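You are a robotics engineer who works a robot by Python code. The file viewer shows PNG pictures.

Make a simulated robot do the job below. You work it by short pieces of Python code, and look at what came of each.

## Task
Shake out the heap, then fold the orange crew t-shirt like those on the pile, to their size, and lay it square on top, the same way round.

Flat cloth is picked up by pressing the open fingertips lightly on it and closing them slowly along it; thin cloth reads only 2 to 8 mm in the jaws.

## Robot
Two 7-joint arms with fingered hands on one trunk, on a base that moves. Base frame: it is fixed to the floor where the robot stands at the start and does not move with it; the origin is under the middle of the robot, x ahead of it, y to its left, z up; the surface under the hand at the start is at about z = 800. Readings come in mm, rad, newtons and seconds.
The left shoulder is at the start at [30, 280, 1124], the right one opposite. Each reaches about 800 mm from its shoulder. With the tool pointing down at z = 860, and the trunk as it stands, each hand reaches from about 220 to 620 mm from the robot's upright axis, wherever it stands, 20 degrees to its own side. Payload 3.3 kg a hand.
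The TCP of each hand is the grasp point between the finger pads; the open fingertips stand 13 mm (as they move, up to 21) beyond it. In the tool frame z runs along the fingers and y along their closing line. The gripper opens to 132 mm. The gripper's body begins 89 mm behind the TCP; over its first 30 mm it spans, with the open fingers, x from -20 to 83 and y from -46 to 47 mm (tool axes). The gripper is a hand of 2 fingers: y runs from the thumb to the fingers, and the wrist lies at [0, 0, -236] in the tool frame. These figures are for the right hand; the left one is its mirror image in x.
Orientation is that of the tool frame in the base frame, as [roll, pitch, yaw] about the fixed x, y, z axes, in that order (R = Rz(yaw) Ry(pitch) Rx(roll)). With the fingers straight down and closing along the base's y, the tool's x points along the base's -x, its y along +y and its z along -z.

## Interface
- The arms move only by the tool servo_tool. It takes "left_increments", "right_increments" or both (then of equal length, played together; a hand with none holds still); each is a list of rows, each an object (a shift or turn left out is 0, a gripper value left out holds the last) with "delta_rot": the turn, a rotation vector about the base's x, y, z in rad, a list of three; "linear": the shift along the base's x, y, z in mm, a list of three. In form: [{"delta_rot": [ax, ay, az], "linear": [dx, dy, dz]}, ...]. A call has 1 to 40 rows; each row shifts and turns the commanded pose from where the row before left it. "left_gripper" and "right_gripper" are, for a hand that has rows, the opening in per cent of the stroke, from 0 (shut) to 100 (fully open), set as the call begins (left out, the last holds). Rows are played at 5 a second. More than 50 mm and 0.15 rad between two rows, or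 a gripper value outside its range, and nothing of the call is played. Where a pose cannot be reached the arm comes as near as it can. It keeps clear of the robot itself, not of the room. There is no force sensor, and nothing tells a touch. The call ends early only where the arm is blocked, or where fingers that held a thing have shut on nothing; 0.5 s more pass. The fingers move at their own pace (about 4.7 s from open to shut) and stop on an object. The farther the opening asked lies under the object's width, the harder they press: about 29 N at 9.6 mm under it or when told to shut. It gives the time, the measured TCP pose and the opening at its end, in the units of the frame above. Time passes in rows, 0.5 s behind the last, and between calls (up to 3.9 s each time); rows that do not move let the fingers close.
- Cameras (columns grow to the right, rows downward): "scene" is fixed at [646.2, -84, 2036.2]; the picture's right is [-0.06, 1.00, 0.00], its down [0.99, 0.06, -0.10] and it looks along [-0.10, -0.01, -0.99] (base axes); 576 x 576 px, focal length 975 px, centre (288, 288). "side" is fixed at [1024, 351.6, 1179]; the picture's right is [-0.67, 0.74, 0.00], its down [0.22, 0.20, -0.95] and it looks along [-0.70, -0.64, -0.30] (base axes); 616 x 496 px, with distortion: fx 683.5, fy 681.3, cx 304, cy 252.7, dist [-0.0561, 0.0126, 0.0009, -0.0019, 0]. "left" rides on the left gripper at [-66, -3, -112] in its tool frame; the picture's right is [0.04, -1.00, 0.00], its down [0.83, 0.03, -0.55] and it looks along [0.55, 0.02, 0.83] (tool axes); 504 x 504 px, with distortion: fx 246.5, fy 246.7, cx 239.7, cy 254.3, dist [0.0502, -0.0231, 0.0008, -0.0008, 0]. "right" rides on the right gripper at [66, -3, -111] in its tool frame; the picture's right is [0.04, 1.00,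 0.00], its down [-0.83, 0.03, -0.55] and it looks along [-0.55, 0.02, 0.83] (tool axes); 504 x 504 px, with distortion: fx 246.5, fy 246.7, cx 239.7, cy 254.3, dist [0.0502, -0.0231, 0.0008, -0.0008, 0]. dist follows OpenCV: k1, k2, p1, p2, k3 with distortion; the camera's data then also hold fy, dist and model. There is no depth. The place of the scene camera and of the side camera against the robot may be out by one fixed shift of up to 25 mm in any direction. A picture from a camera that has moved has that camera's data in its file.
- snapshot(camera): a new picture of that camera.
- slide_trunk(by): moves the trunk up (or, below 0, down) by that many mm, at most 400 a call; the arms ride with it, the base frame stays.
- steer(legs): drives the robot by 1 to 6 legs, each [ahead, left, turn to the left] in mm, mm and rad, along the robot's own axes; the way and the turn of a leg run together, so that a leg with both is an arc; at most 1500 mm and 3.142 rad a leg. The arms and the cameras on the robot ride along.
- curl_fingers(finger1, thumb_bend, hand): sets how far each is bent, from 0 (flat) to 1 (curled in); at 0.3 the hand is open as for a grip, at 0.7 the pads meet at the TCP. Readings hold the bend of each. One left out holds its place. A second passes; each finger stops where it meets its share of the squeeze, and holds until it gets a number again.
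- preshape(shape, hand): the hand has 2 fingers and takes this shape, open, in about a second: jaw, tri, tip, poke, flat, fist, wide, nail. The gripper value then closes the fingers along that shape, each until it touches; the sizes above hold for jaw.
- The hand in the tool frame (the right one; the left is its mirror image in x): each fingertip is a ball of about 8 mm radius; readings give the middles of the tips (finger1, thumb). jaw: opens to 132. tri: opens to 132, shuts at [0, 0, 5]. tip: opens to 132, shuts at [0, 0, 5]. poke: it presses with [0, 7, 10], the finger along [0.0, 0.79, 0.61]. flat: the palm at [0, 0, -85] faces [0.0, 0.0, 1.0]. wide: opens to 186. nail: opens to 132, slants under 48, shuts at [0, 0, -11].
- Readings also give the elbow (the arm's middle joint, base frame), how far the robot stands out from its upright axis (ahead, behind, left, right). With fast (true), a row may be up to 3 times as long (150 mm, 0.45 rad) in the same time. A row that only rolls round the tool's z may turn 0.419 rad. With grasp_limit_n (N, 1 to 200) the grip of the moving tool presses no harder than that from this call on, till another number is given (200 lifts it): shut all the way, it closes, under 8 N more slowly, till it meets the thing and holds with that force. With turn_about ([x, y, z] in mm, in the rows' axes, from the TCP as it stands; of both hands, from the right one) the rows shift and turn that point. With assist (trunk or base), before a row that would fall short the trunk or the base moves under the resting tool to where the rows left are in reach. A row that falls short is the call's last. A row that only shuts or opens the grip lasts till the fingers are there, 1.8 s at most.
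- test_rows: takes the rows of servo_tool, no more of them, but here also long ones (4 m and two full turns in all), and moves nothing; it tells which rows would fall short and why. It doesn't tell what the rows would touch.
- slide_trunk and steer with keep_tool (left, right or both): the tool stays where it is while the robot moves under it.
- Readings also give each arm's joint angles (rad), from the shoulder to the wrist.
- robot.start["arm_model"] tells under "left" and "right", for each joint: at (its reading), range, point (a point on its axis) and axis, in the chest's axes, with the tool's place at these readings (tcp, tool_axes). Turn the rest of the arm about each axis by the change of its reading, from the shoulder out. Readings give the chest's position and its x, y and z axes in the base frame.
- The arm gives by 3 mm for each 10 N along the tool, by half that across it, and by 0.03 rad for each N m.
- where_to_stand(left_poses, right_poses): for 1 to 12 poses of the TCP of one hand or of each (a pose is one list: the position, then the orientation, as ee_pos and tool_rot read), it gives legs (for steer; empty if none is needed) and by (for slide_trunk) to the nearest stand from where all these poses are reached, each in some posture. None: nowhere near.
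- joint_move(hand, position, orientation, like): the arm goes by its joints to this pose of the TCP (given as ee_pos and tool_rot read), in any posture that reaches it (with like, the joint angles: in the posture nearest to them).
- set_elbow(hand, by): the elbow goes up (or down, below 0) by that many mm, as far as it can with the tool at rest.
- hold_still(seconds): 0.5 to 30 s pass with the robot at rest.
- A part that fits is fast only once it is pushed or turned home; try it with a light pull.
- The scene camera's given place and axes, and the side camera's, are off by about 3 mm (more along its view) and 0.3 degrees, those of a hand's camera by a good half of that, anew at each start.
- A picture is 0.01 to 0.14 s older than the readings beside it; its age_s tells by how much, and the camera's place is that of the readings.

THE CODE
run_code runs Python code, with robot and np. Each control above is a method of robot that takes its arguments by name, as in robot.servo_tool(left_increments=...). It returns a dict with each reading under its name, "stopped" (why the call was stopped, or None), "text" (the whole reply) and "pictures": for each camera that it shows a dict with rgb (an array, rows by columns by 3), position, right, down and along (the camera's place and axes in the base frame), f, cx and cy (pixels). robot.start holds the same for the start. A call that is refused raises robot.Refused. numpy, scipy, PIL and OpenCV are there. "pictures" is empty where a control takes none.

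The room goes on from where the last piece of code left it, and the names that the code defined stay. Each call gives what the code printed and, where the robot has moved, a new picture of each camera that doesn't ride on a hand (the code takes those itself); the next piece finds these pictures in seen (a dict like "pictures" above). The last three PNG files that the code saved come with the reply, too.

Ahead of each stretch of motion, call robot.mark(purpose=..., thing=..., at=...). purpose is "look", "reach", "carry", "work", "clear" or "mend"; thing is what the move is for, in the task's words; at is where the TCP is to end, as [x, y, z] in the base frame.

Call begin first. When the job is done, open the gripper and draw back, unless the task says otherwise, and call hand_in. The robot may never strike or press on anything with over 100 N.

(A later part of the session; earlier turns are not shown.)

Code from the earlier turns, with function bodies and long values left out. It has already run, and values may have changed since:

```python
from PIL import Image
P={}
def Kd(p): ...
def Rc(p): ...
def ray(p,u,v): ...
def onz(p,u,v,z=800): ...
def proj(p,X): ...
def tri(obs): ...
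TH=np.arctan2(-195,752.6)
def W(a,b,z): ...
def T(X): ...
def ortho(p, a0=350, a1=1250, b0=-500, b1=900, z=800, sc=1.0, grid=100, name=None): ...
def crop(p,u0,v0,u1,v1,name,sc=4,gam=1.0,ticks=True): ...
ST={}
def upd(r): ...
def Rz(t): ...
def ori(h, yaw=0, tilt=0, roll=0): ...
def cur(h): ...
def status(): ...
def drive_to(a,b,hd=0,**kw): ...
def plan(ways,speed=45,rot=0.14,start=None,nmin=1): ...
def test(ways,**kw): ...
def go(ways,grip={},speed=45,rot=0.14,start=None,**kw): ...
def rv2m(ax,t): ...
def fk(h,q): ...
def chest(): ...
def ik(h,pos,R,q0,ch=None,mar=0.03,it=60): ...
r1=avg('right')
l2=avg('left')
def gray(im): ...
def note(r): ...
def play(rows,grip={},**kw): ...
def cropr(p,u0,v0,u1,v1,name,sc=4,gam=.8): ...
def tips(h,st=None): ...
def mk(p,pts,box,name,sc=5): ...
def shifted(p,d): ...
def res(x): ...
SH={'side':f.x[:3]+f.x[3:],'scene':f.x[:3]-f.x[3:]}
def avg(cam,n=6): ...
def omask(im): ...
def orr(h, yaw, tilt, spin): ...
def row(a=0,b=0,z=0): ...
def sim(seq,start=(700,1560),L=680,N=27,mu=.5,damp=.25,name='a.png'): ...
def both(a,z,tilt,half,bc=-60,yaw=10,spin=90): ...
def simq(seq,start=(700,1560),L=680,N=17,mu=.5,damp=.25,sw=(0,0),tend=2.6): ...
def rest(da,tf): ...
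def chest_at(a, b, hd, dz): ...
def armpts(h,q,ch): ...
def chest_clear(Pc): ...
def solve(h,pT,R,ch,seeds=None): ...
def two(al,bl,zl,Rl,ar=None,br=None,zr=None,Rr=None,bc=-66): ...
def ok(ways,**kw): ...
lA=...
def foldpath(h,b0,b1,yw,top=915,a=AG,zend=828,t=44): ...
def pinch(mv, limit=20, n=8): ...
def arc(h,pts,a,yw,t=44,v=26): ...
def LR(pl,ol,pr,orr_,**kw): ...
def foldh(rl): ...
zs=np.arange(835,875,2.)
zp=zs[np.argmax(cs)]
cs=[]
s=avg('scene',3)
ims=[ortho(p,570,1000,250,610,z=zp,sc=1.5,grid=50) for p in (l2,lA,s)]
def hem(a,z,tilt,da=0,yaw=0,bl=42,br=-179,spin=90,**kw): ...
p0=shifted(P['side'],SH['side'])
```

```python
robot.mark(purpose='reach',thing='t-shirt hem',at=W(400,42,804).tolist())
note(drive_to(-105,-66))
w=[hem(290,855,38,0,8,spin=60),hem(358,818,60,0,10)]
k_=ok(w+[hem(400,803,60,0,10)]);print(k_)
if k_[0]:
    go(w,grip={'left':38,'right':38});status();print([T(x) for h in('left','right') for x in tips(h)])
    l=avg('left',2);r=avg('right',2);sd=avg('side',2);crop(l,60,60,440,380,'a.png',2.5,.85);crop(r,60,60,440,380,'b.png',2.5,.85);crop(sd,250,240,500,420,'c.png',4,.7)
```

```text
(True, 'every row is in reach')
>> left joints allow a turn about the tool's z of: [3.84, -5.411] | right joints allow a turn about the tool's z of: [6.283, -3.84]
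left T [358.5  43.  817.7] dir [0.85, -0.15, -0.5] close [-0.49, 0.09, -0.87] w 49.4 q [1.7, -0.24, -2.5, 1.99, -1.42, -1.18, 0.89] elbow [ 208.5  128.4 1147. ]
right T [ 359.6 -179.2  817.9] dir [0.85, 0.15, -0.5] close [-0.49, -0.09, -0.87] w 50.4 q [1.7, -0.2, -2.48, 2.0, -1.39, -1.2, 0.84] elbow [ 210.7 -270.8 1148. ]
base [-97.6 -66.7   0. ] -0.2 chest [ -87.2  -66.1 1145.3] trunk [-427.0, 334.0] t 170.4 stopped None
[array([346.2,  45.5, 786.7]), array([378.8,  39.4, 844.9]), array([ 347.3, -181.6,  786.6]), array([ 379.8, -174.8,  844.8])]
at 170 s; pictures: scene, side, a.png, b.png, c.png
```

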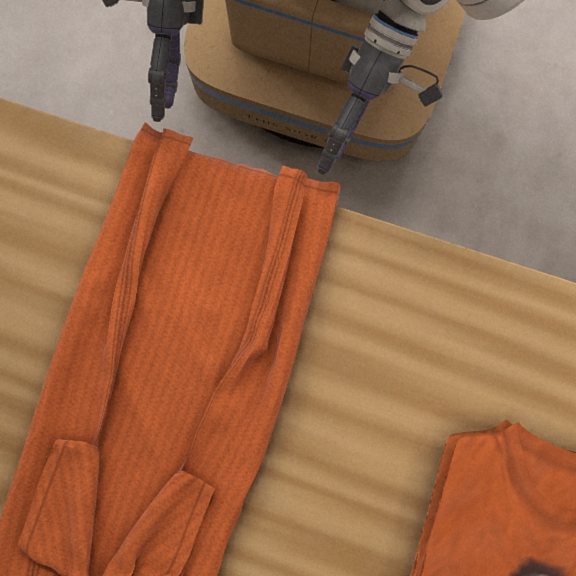

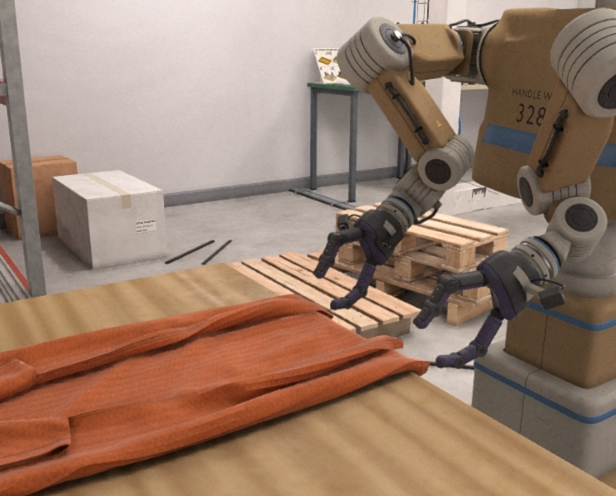

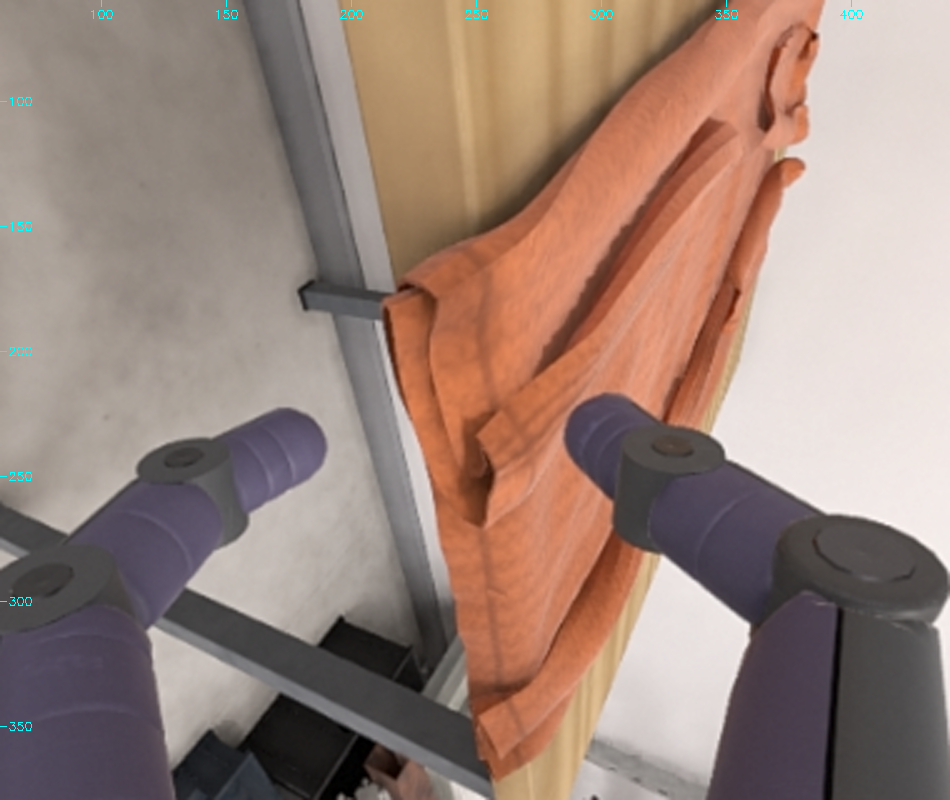

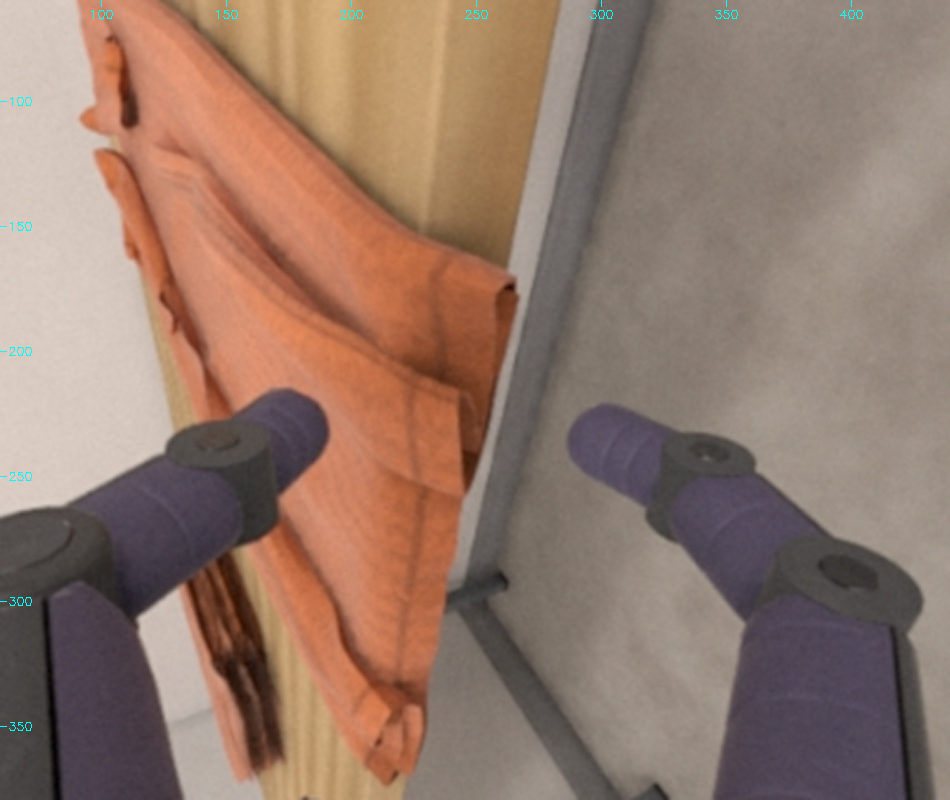

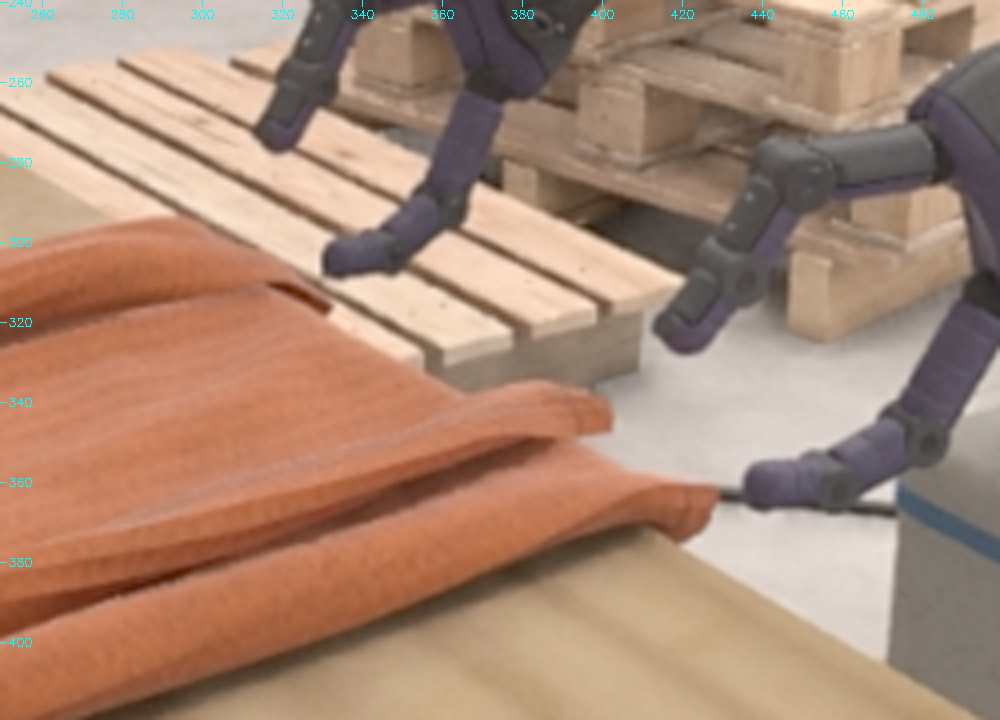

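```python
s=avg('scene',2)
for n,ob in {'L low':[(l,214,180),(sd,421,374)],'L top':[(l,233,176),(sd,428,361),(s,340,184)],'R corner':[(r,265,173),(s,145,123)],'R pleat':[(r,244,257),(s,192,138),(l,252,344)]}.items():
    X,e=tri(ob);print(n,T(X),e)
print('edge',T(onz(l,246,120,801)),T(onz(l,240,70,801)),T(onz(r,234,120,801)),T(onz(r,238,70,801)))
for p,uv in ((l,(208,120)),(r,(271,120))):
    o,d=ray(p,*uv);o,d=T(o),T(d);print('underside',o+d*(410-o[0])/d[0])
```

```text
L low [391.3  57.5 784.2] [2.1, 2.1]
L top [386.8  63.4 802. ] [3.0, 2.5, 0.6]
R corner [ 385.3 -201.1  789.9] [1.1, 1.1]
R pleat [ 386.8 -135.   791.5] [1.1, 1.8, 1.8]
edge [405.7  88.3 801. ] [404.7 109.9 801. ] [ 408.2 -223.2  801. ] [ 409.1 -244.9  801. ]
underside [410.   86.8 772.4]
underside [ 410.  -222.3  774.4]
at 170 s; pictures: none, as the robot has not moved
```

```python
w=[hem(372,794,60,0,10,v=14),{'left':((411,42,796),None),'right':((413,-179,796),None),'v':14}]
k_=ok(w);print(k_)
if k_[0]:
    go(w,grip={'left':50,'right':50});print([T(x) for h in('left','right') for x in tips(h)])
    n=11;rows={h:[row(-15.5/n,0,7/n)]*n+[row()]*3 for h in('left','right')}
    play(rows,{'left':0,'right':0},grasp_limit_n=22);status();print([T(x) for h in('left','right') for x in tips(h)])
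    l=avg('left',2);r=avg('right',2);sd=avg('side',2);crop(l,100,100,400,380,'a.png',3,.85);crop(r,100,100,400,380,'b.png',3,.85);crop(sd,250,240,500,420,'c.png',4,.7)
```

```text
(True, 'every row is in reach')
>> left joints allow a turn about the tool's z of: [2.967, -6.283] | right joints allow a turn about the tool's z of: [6.283, -2.967]
[array([393.7,  43.8, 758.6]), array([434.1,  37.6, 829. ]), array([ 395.7, -182.6,  758.6]), array([ 435.7, -175. ,  829.9])]
>> left joints allow a turn about the tool's z of: [3.316, -6.283] | right joints allow a turn about the tool's z of: [6.283, -3.142]
left T [394.3  42.3 803.7] dir [0.85, -0.15, -0.5] close [-0.49, 0.09, -0.87] w 0.0 q [1.66, 0.09, -2.4, 1.89, -0.66, -1.24, -0.13] elbow [ 220.8  220.4 1137. ]
right T [ 395.2 -179.   803.3] dir [0.85, 0.15, -0.5] close [-0.49, -0.09, -0.87] w 0.0 q [1.66, 0.11, -2.42, 1.9, -0.58, -1.24, -0.18] elbow [ 220.9 -358.  1139. ]
base [-97.6 -66.7   0. ] -0.2 chest [ -87.4  -66.  1145.7] trunk [-427.0, 334.0] t 175.1 stopped None
[array([396.8,  41.6, 797.4]), array([405.2,  40.2, 812.2]), array([ 397.2, -178.6,  796.2]), array([ 406.7, -177.1,  811.4])]
at 175 s; pictures: scene, side, a.png, b.png, c.png
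```

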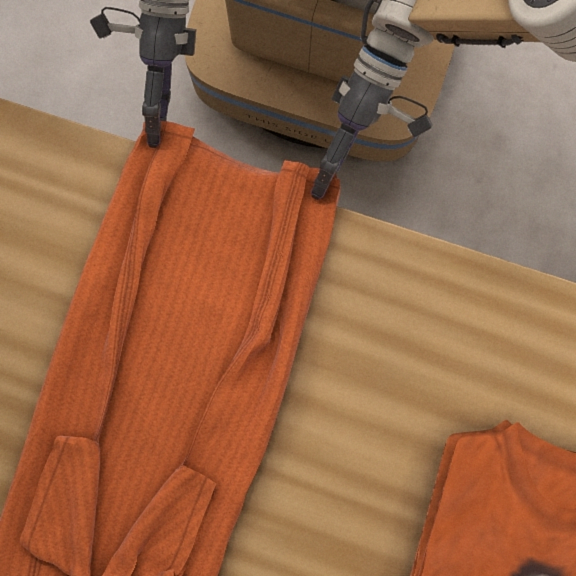

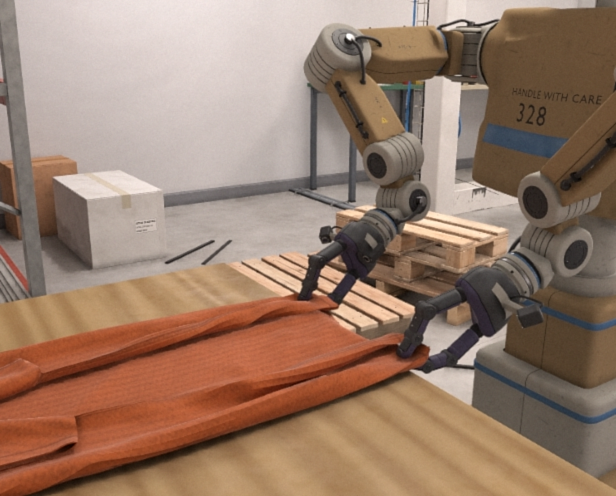

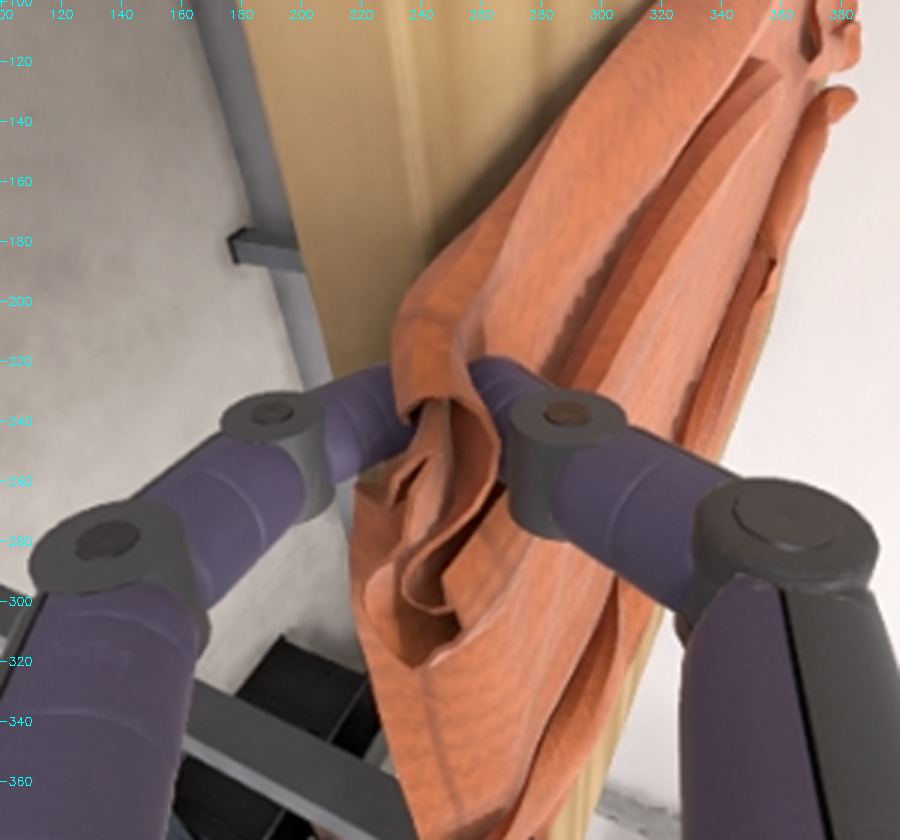

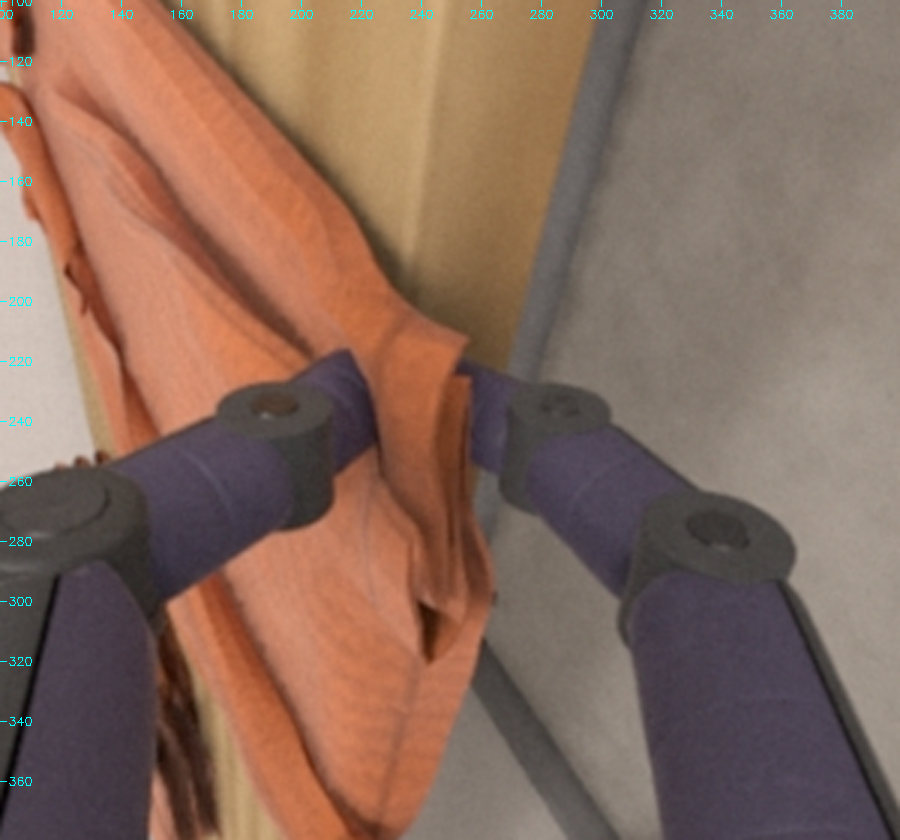

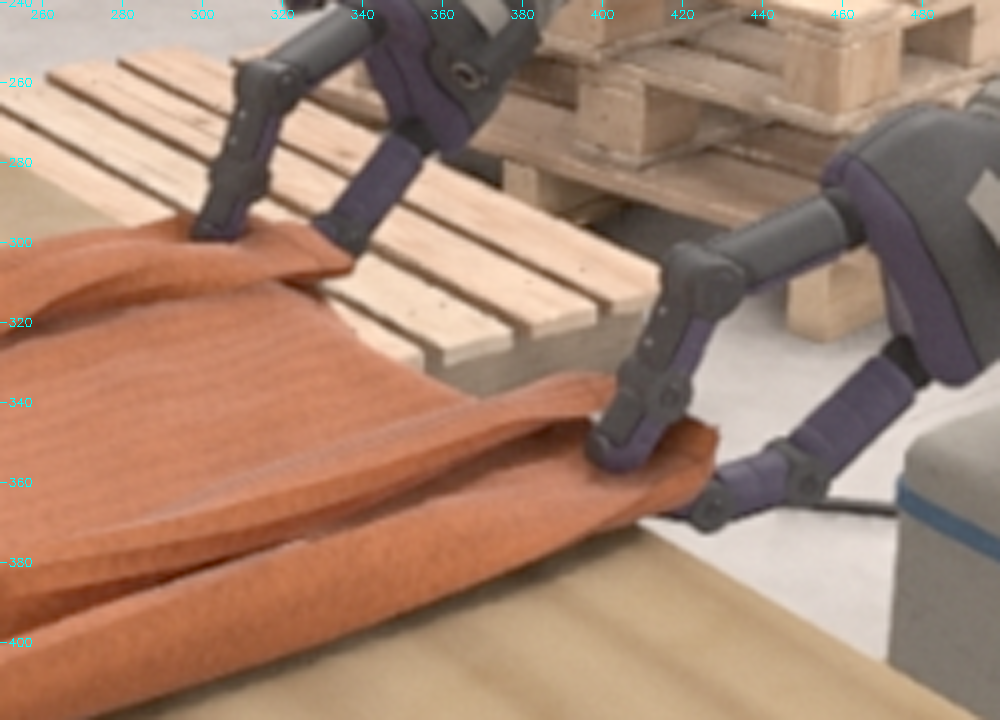

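```python
w=[hem(385,860,55,0,10,bl=43,br=-180,v=20),hem(372,990,47,0,10,bl=44,br=-181,v=30),hem(365,1120,42,0,10,bl=44,br=-181,v=30)]
k_=ok(w);print(k_)
if k_[0]:
    robot.mark(purpose='work',thing='t-shirt (fold hem up to the shoulders)',at=W(365,44,1120).tolist())
    go(w);status()
    l=avg('left',2);r=avg('right',2);s=avg('scene',2);crop(l,0,0,504,504,'a.png',2,.85);ortho(r,450,1150,-350,250,z=806,sc=1.4,grid=50,name='b.png');ortho(s,350,1000,-300,200,z=807,sc=1.6,grid=50,name='c.png')
```

```text
(True, 'every row is in reach')
>> left joints allow a turn about the tool's z of: [2.967, -3.142] | right joints allow a turn about the tool's z of: [3.142, -2.967]
left T [ 364.5   43.8 1119.4] dir [0.66, -0.12, -0.75] close [-0.73, 0.13, -0.67] w 0.0 q [2.51, 0.3, -1.8, 1.95, -1.23, 0.08, -0.06] elbow [ 111.6  274.8 1365. ]
right T [ 366.2 -180.9 1119.9] dir [0.66, 0.11, -0.75] close [-0.73, -0.13, -0.67] w 0.0 q [2.52, 0.31, -1.81, 1.95, -1.22, 0.08, -0.06] elbow [ 110.2 -409.4 1365. ]
base [-97.6 -66.7   0. ] -0.2 chest [ -87.4  -66.  1144.7] trunk [-427.0, 334.0] t 179.0 stopped None
at 179 s; pictures: scene, side, a.png, b.png, c.png
```

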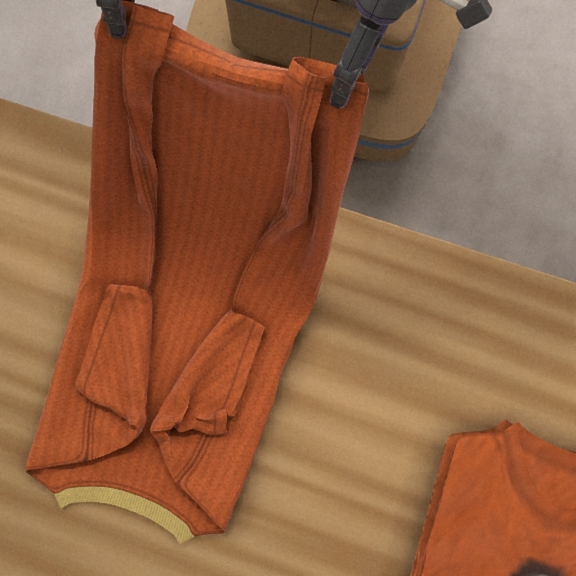

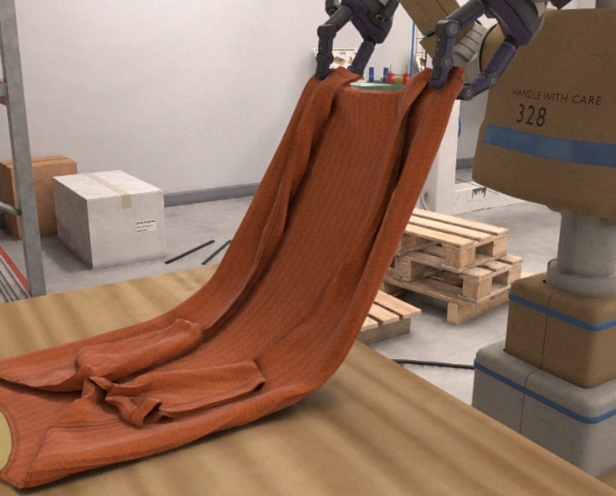

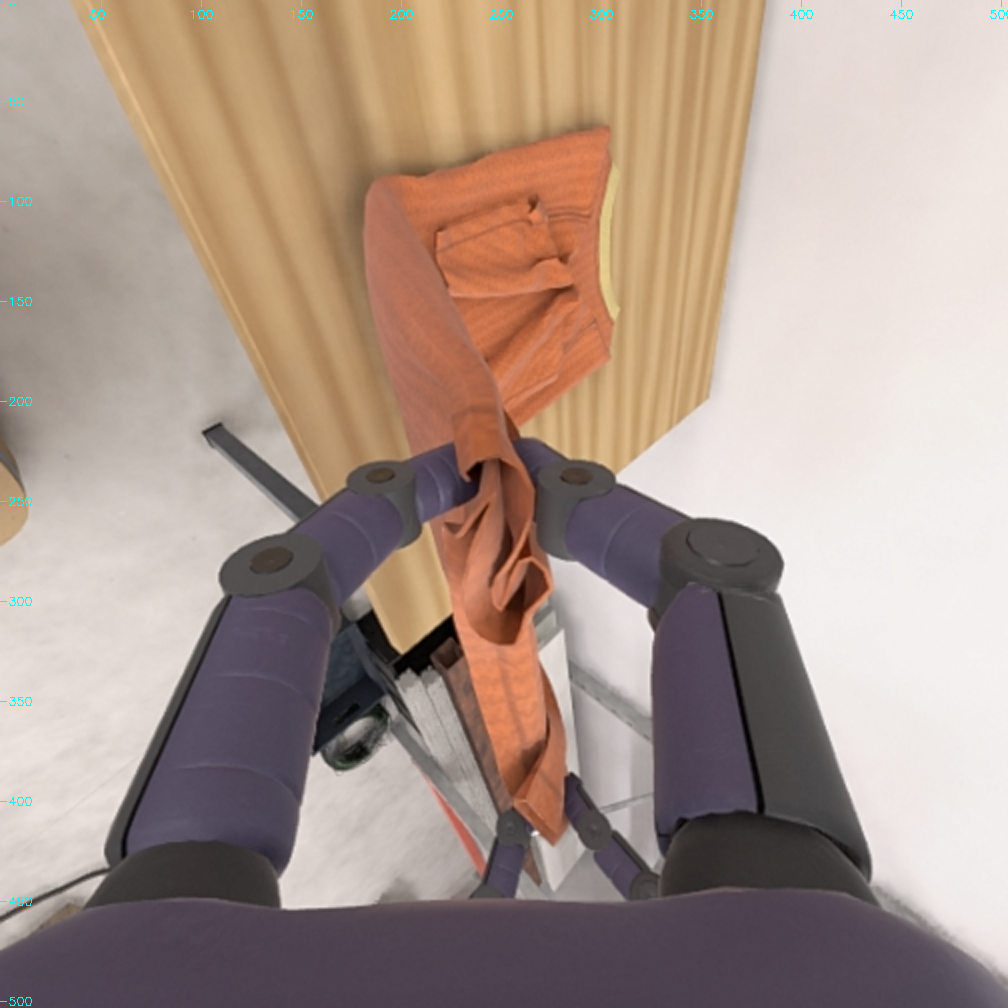

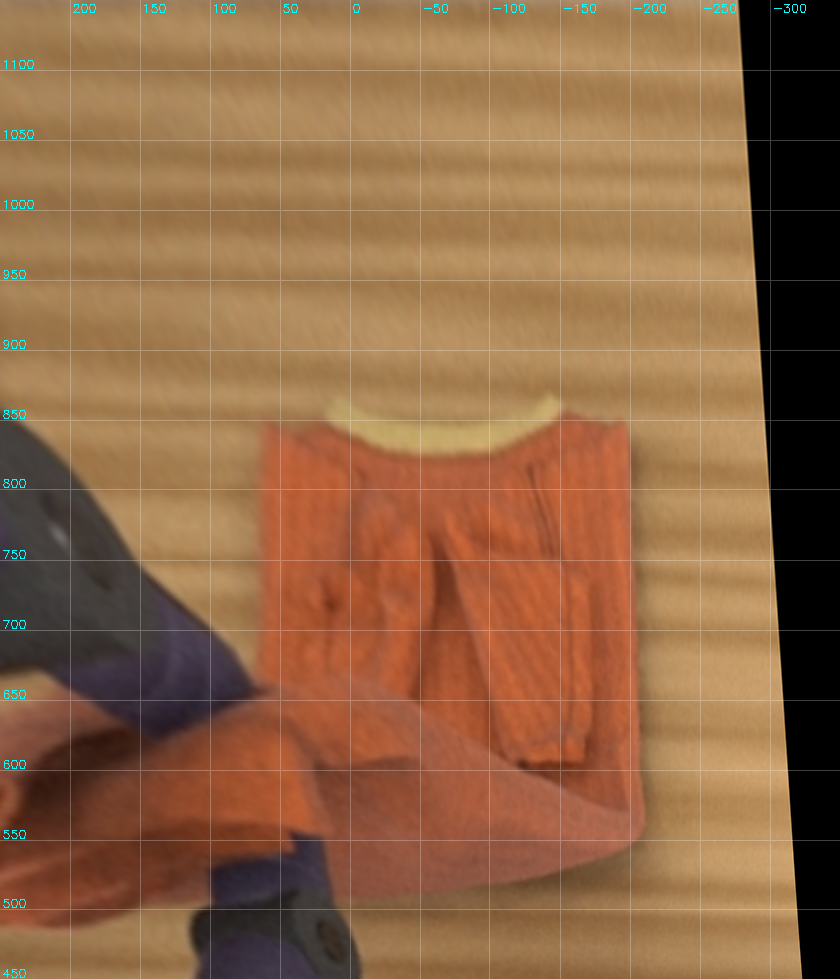

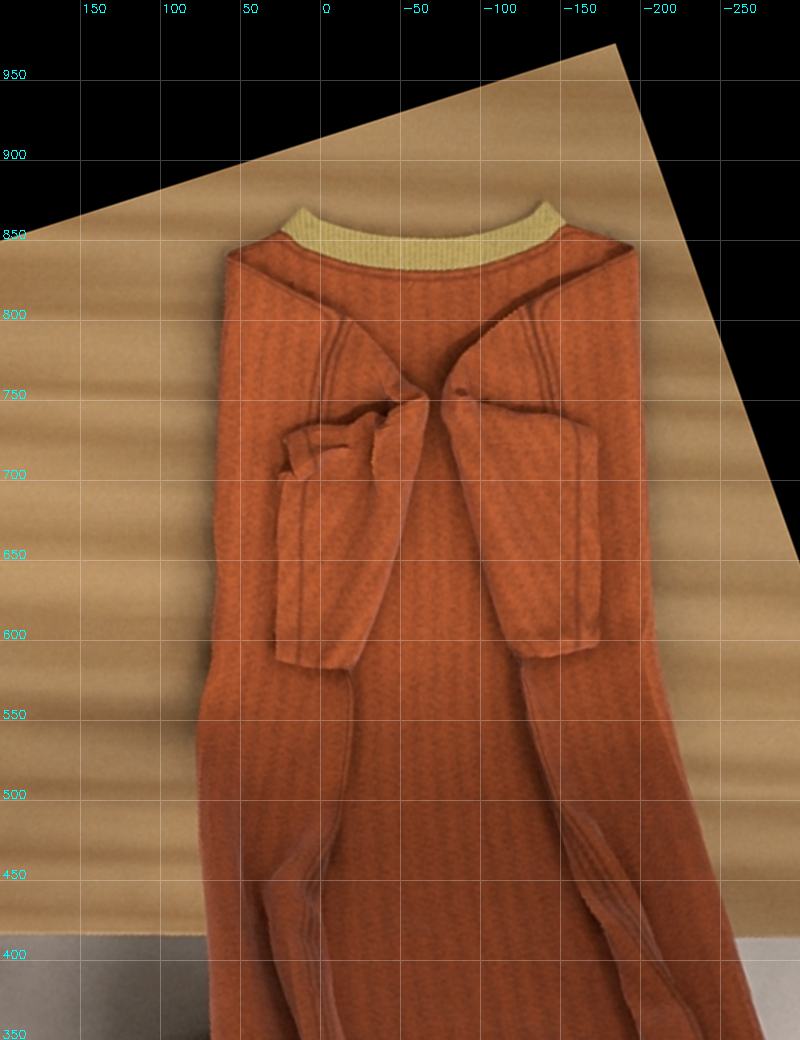

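```python
H=lambda a,z,t,da=0,**kw: hem(a,z,t,da,10,bl=44,br=-181,**kw)
for a1,t1,dr in ((300,18,300),(320,22,280),(300,18,310)):
    w1=[H(a1,1078,t1)]
    for te in (0,8,15):
        w2=[H(690,1000,t1-5,-dr),H(752,910,te+3,-dr),H(775,842,te,-dr)]
        print(a1,t1,dr,te,ok(w1)[0],ok(w1+w2))
```

```text
300 18 300 0 True (False, 'left hand would fall short: row 9, 10, 11 (row 9: joint 3 at its end (1 is at the shoulder); short by 17.0 mm and 0.035 rad; the last pose is in reach with the trunk move | right hand would fall short: row 9, 10, 11 (row 9: joint 3 at its end (1 is at the shoulder); short by 12.0 mm and 0.017 rad; the last pose is in reach with the trunk mov')
300 18 300 8 True (False, 'left hand would fall short: row 11 (row 11: joint 3 at its end (1 is at the shoulder); short by 17.0 mm and 0.017 rad; another posture of the arm reaches the last pose; w | right hand would fall short: row 11 (row 11: joint 3 at its end (1 is at the shoulder); short by 11.0 mm and 0.0 rad; another posture of the arm reaches the last pose; wi')
300 18 300 15 True (True, 'every row is in reach')
320 22 280 0 True (False, 'left hand would fall short: row 9, 10, 11 (row 9: joint 3 at its end (1 is at the shoulder); short by 30.0 mm and 0.07 rad; no clear posture reaches the last pose from he | right hand would fall short: row 9, 10, 11 (row 9: joint 3 at its end (1 is at the shoulder); short by 27.0 mm and 0.07 rad; no clear posture reaches the last pose from h')
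320 22 280 8 True (False, 'left hand would fall short: row 10, 11 (row 10: joint 3 at its end (1 is at the shoulder); short by 18.0 mm and 0.017 rad; another posture of the arm reaches the last pos | right hand would fall short: row 10, 11 (row 10: joint 3 at its end (1 is at the shoulder); short by 12.0 mm and 0.017 rad; another posture of the arm reaches the last po')
320 22 280 15 True (True, 'every row is in reach')
300 18 310 0 True (False, 'left hand would fall short: row 9, 10, 11 (row 9: joint 3 at its end (1 is at the shoulder); short by 6.0 mm and 0.017 rad; the last pose is in reach with the trunk moved | right hand would fall short: row 10, 11 (row 10: joint 3 at its end (1 is at the shoulder); short by 36.0 mm and 0.035 rad; another posture of the arm reaches the last po')
300 18 310 8 True (True, 'every row is in reach')
300 18 310 15 True (True, 'every row is in reach')
at 179 s; pictures: scene, side
```

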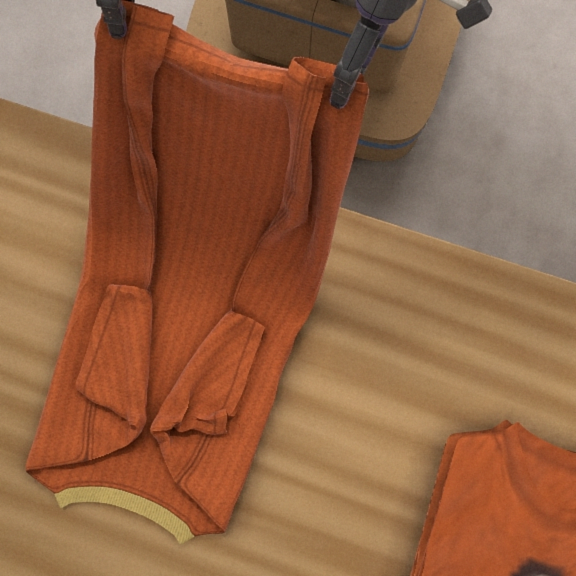

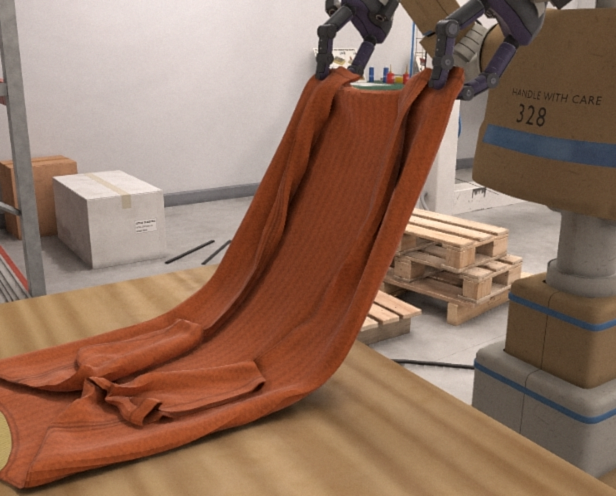

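```python
robot.mark(purpose='work',thing='t-shirt (fold hem up to the shoulders)',at=W(605,44,1075).tolist())
go([H(295,1075,18,v=25)])
s=avg('scene',2);ortho(s,350,1000,-300,200,z=805,sc=1.6,grid=50,name='b.png')
x,y,t=ST['robot x, y, heading']
note(drive_to(208,-67,hd=np.degrees(t-TH)));status()
s=avg('scene',2);ortho(s,350,1000,-300,200,z=805,sc=1.6,grid=50,name='c.png')
l=avg('left',2);crop(l,0,0,504,504,'a.png',2,.85);
```

```text
>> left joints allow a turn about the tool's z of: [3.142, -3.142] | right joints allow a turn about the tool's z of: [3.142, -3.142]
left T [ 598.9   44.  1076.5] dir [0.31, -0.05, -0.95] close [-0.94, 0.16, -0.31] w 0.0 q [2.52, 0.23, -1.84, 1.84, -1.23, 0.51, -0.1] elbow [ 418.6  254.1 1369. ]
right T [ 598.3 -180.9 1075.1] dir [0.31, 0.05, -0.95] close [-0.94, -0.16, -0.31] w 0.0 q [2.52, 0.25, -1.84, 1.86, -1.23, 0.51, -0.1] elbow [ 417.1 -389.8 1369. ]
base [207.3 -63.7   0. ] -0.1 chest [ 216.   -65.3 1145.9] trunk [-428.0, 333.0] t 184.8 stopped None
at 186 s; pictures: scene, side, b.png, c.png, a.png
```

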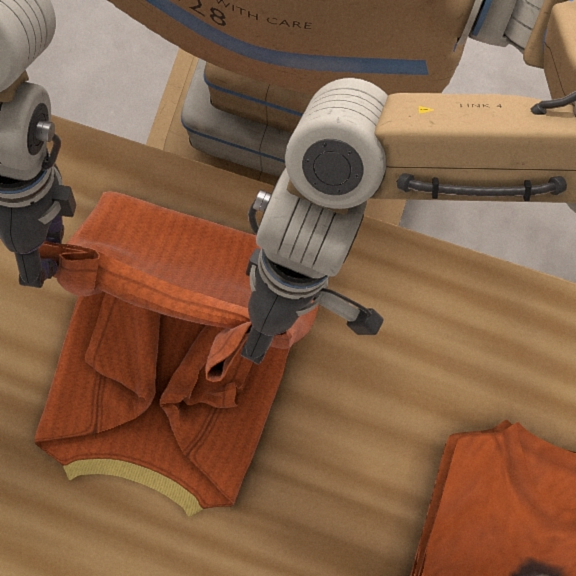

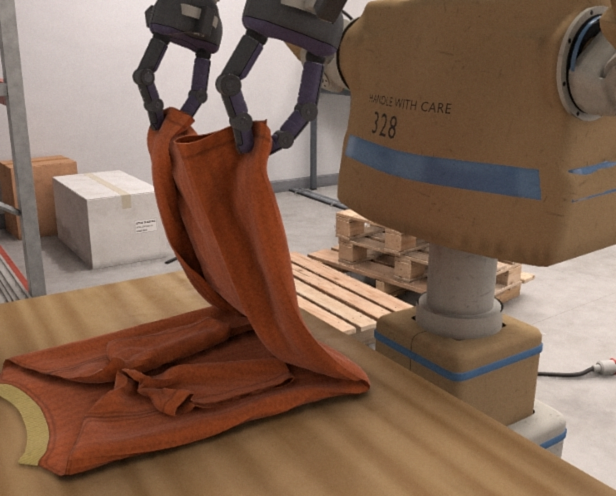

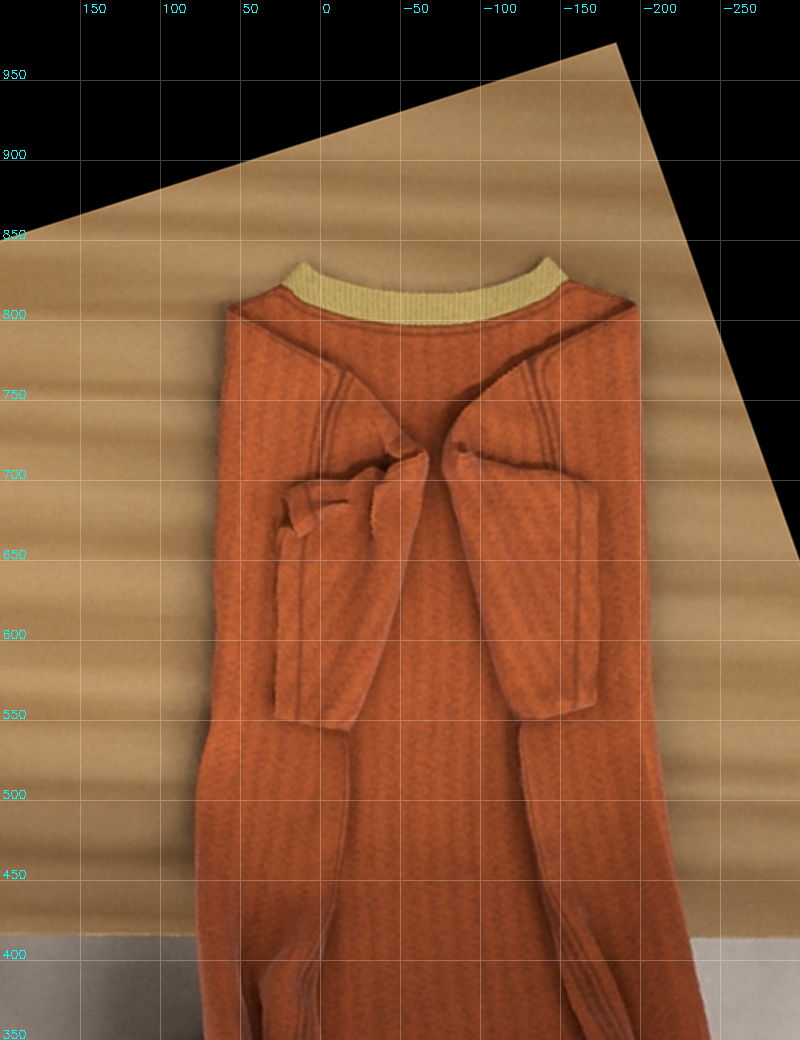

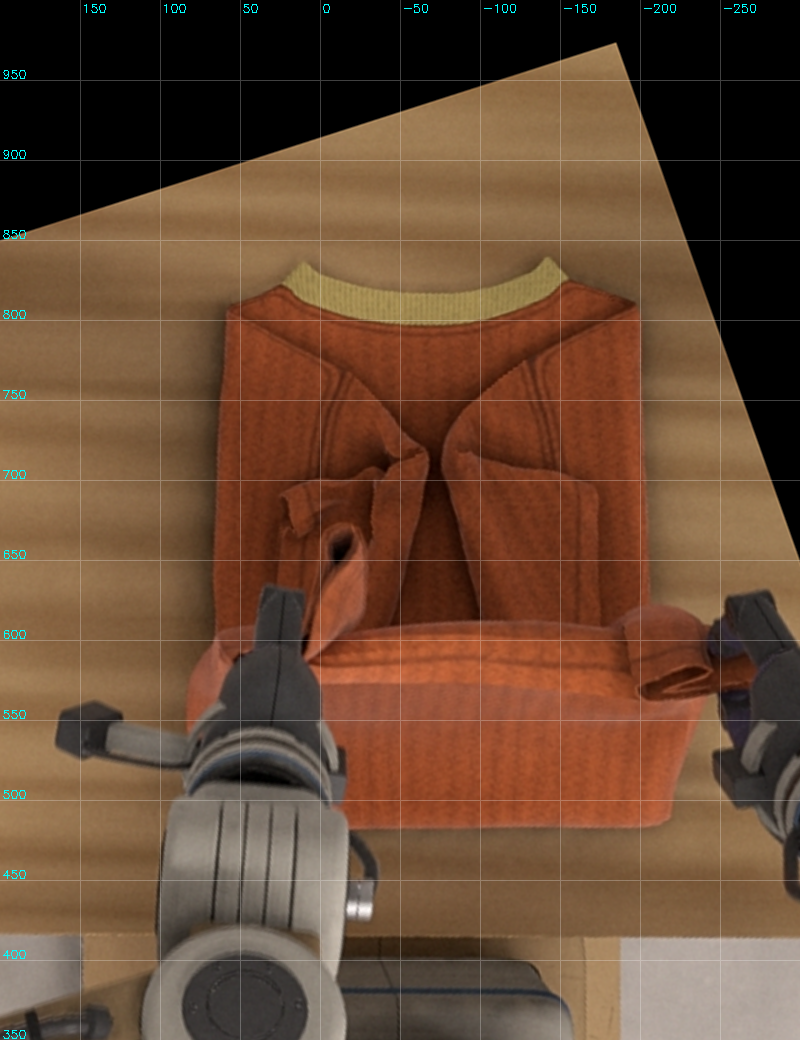

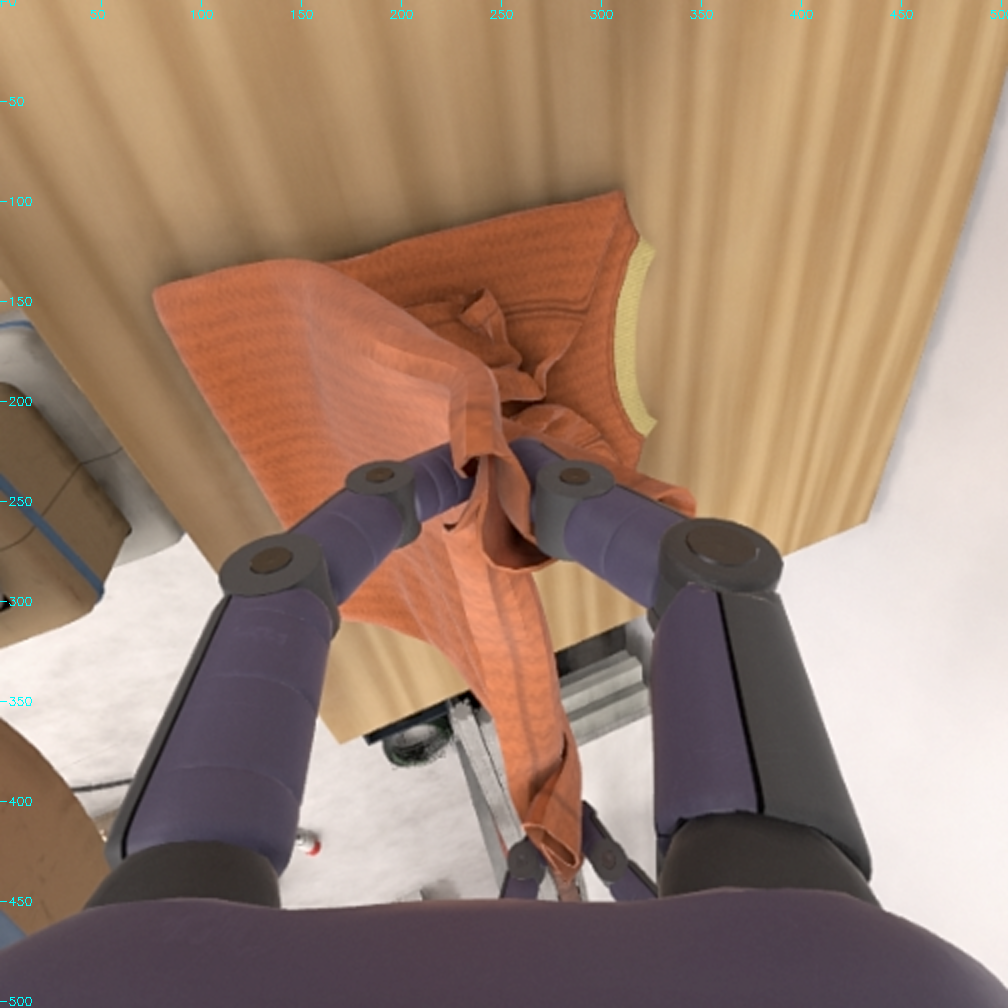

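```python
w=[H(668,1025,14,v=28),H(730,940,11,v=28),H(760,875,9,v=22),H(768,842,8,v=14)]
k_=ok(w);print(k_)
if k_[0]:
    robot.mark(purpose='work',thing='t-shirt (fold hem up to the shoulders)',at=W(768,44,842).tolist())
    go(w);status()
    s=avg('scene',2);ortho(s,400,950,-300,200,z=812,sc=1.8,grid=50,name='c.png')
    l=avg('left',2);r=avg('right',2);crop(l,0,0,504,450,'a.png',2,.85);crop(r,0,0,504,450,'b.png',2,.85)
```

```text
(True, 'every row is in reach')
>> left joints allow a turn about the tool's z of: [2.443, -0.524] | right joints allow a turn about the tool's z of: [0.698, -2.443]
left T [770.2  44.2 841.1] dir [0.14, -0.03, -0.99] close [-0.97, 0.17, -0.14] w 0.0 q [1.77, -0.25, -2.5, 0.59, -0.9, 0.76, -0.63] elbow [ 510.7  126.1 1167. ]
right T [ 769.6 -180.5  842.2] dir [0.13, 0.02, -0.99] close [-0.98, -0.17, -0.14] w 0.0 q [1.77, -0.25, -2.51, 0.59, -0.91, 0.76, -0.64] elbow [ 510.1 -258.3 1168. ]
base [206.9 -63.7   0. ] -0.1 chest [ 218.2  -65.4 1145.8] trunk [-428.0, 333.0] t 189.6 stopped None
at 190 s; pictures: scene, side, c.png, a.png, b.png
```

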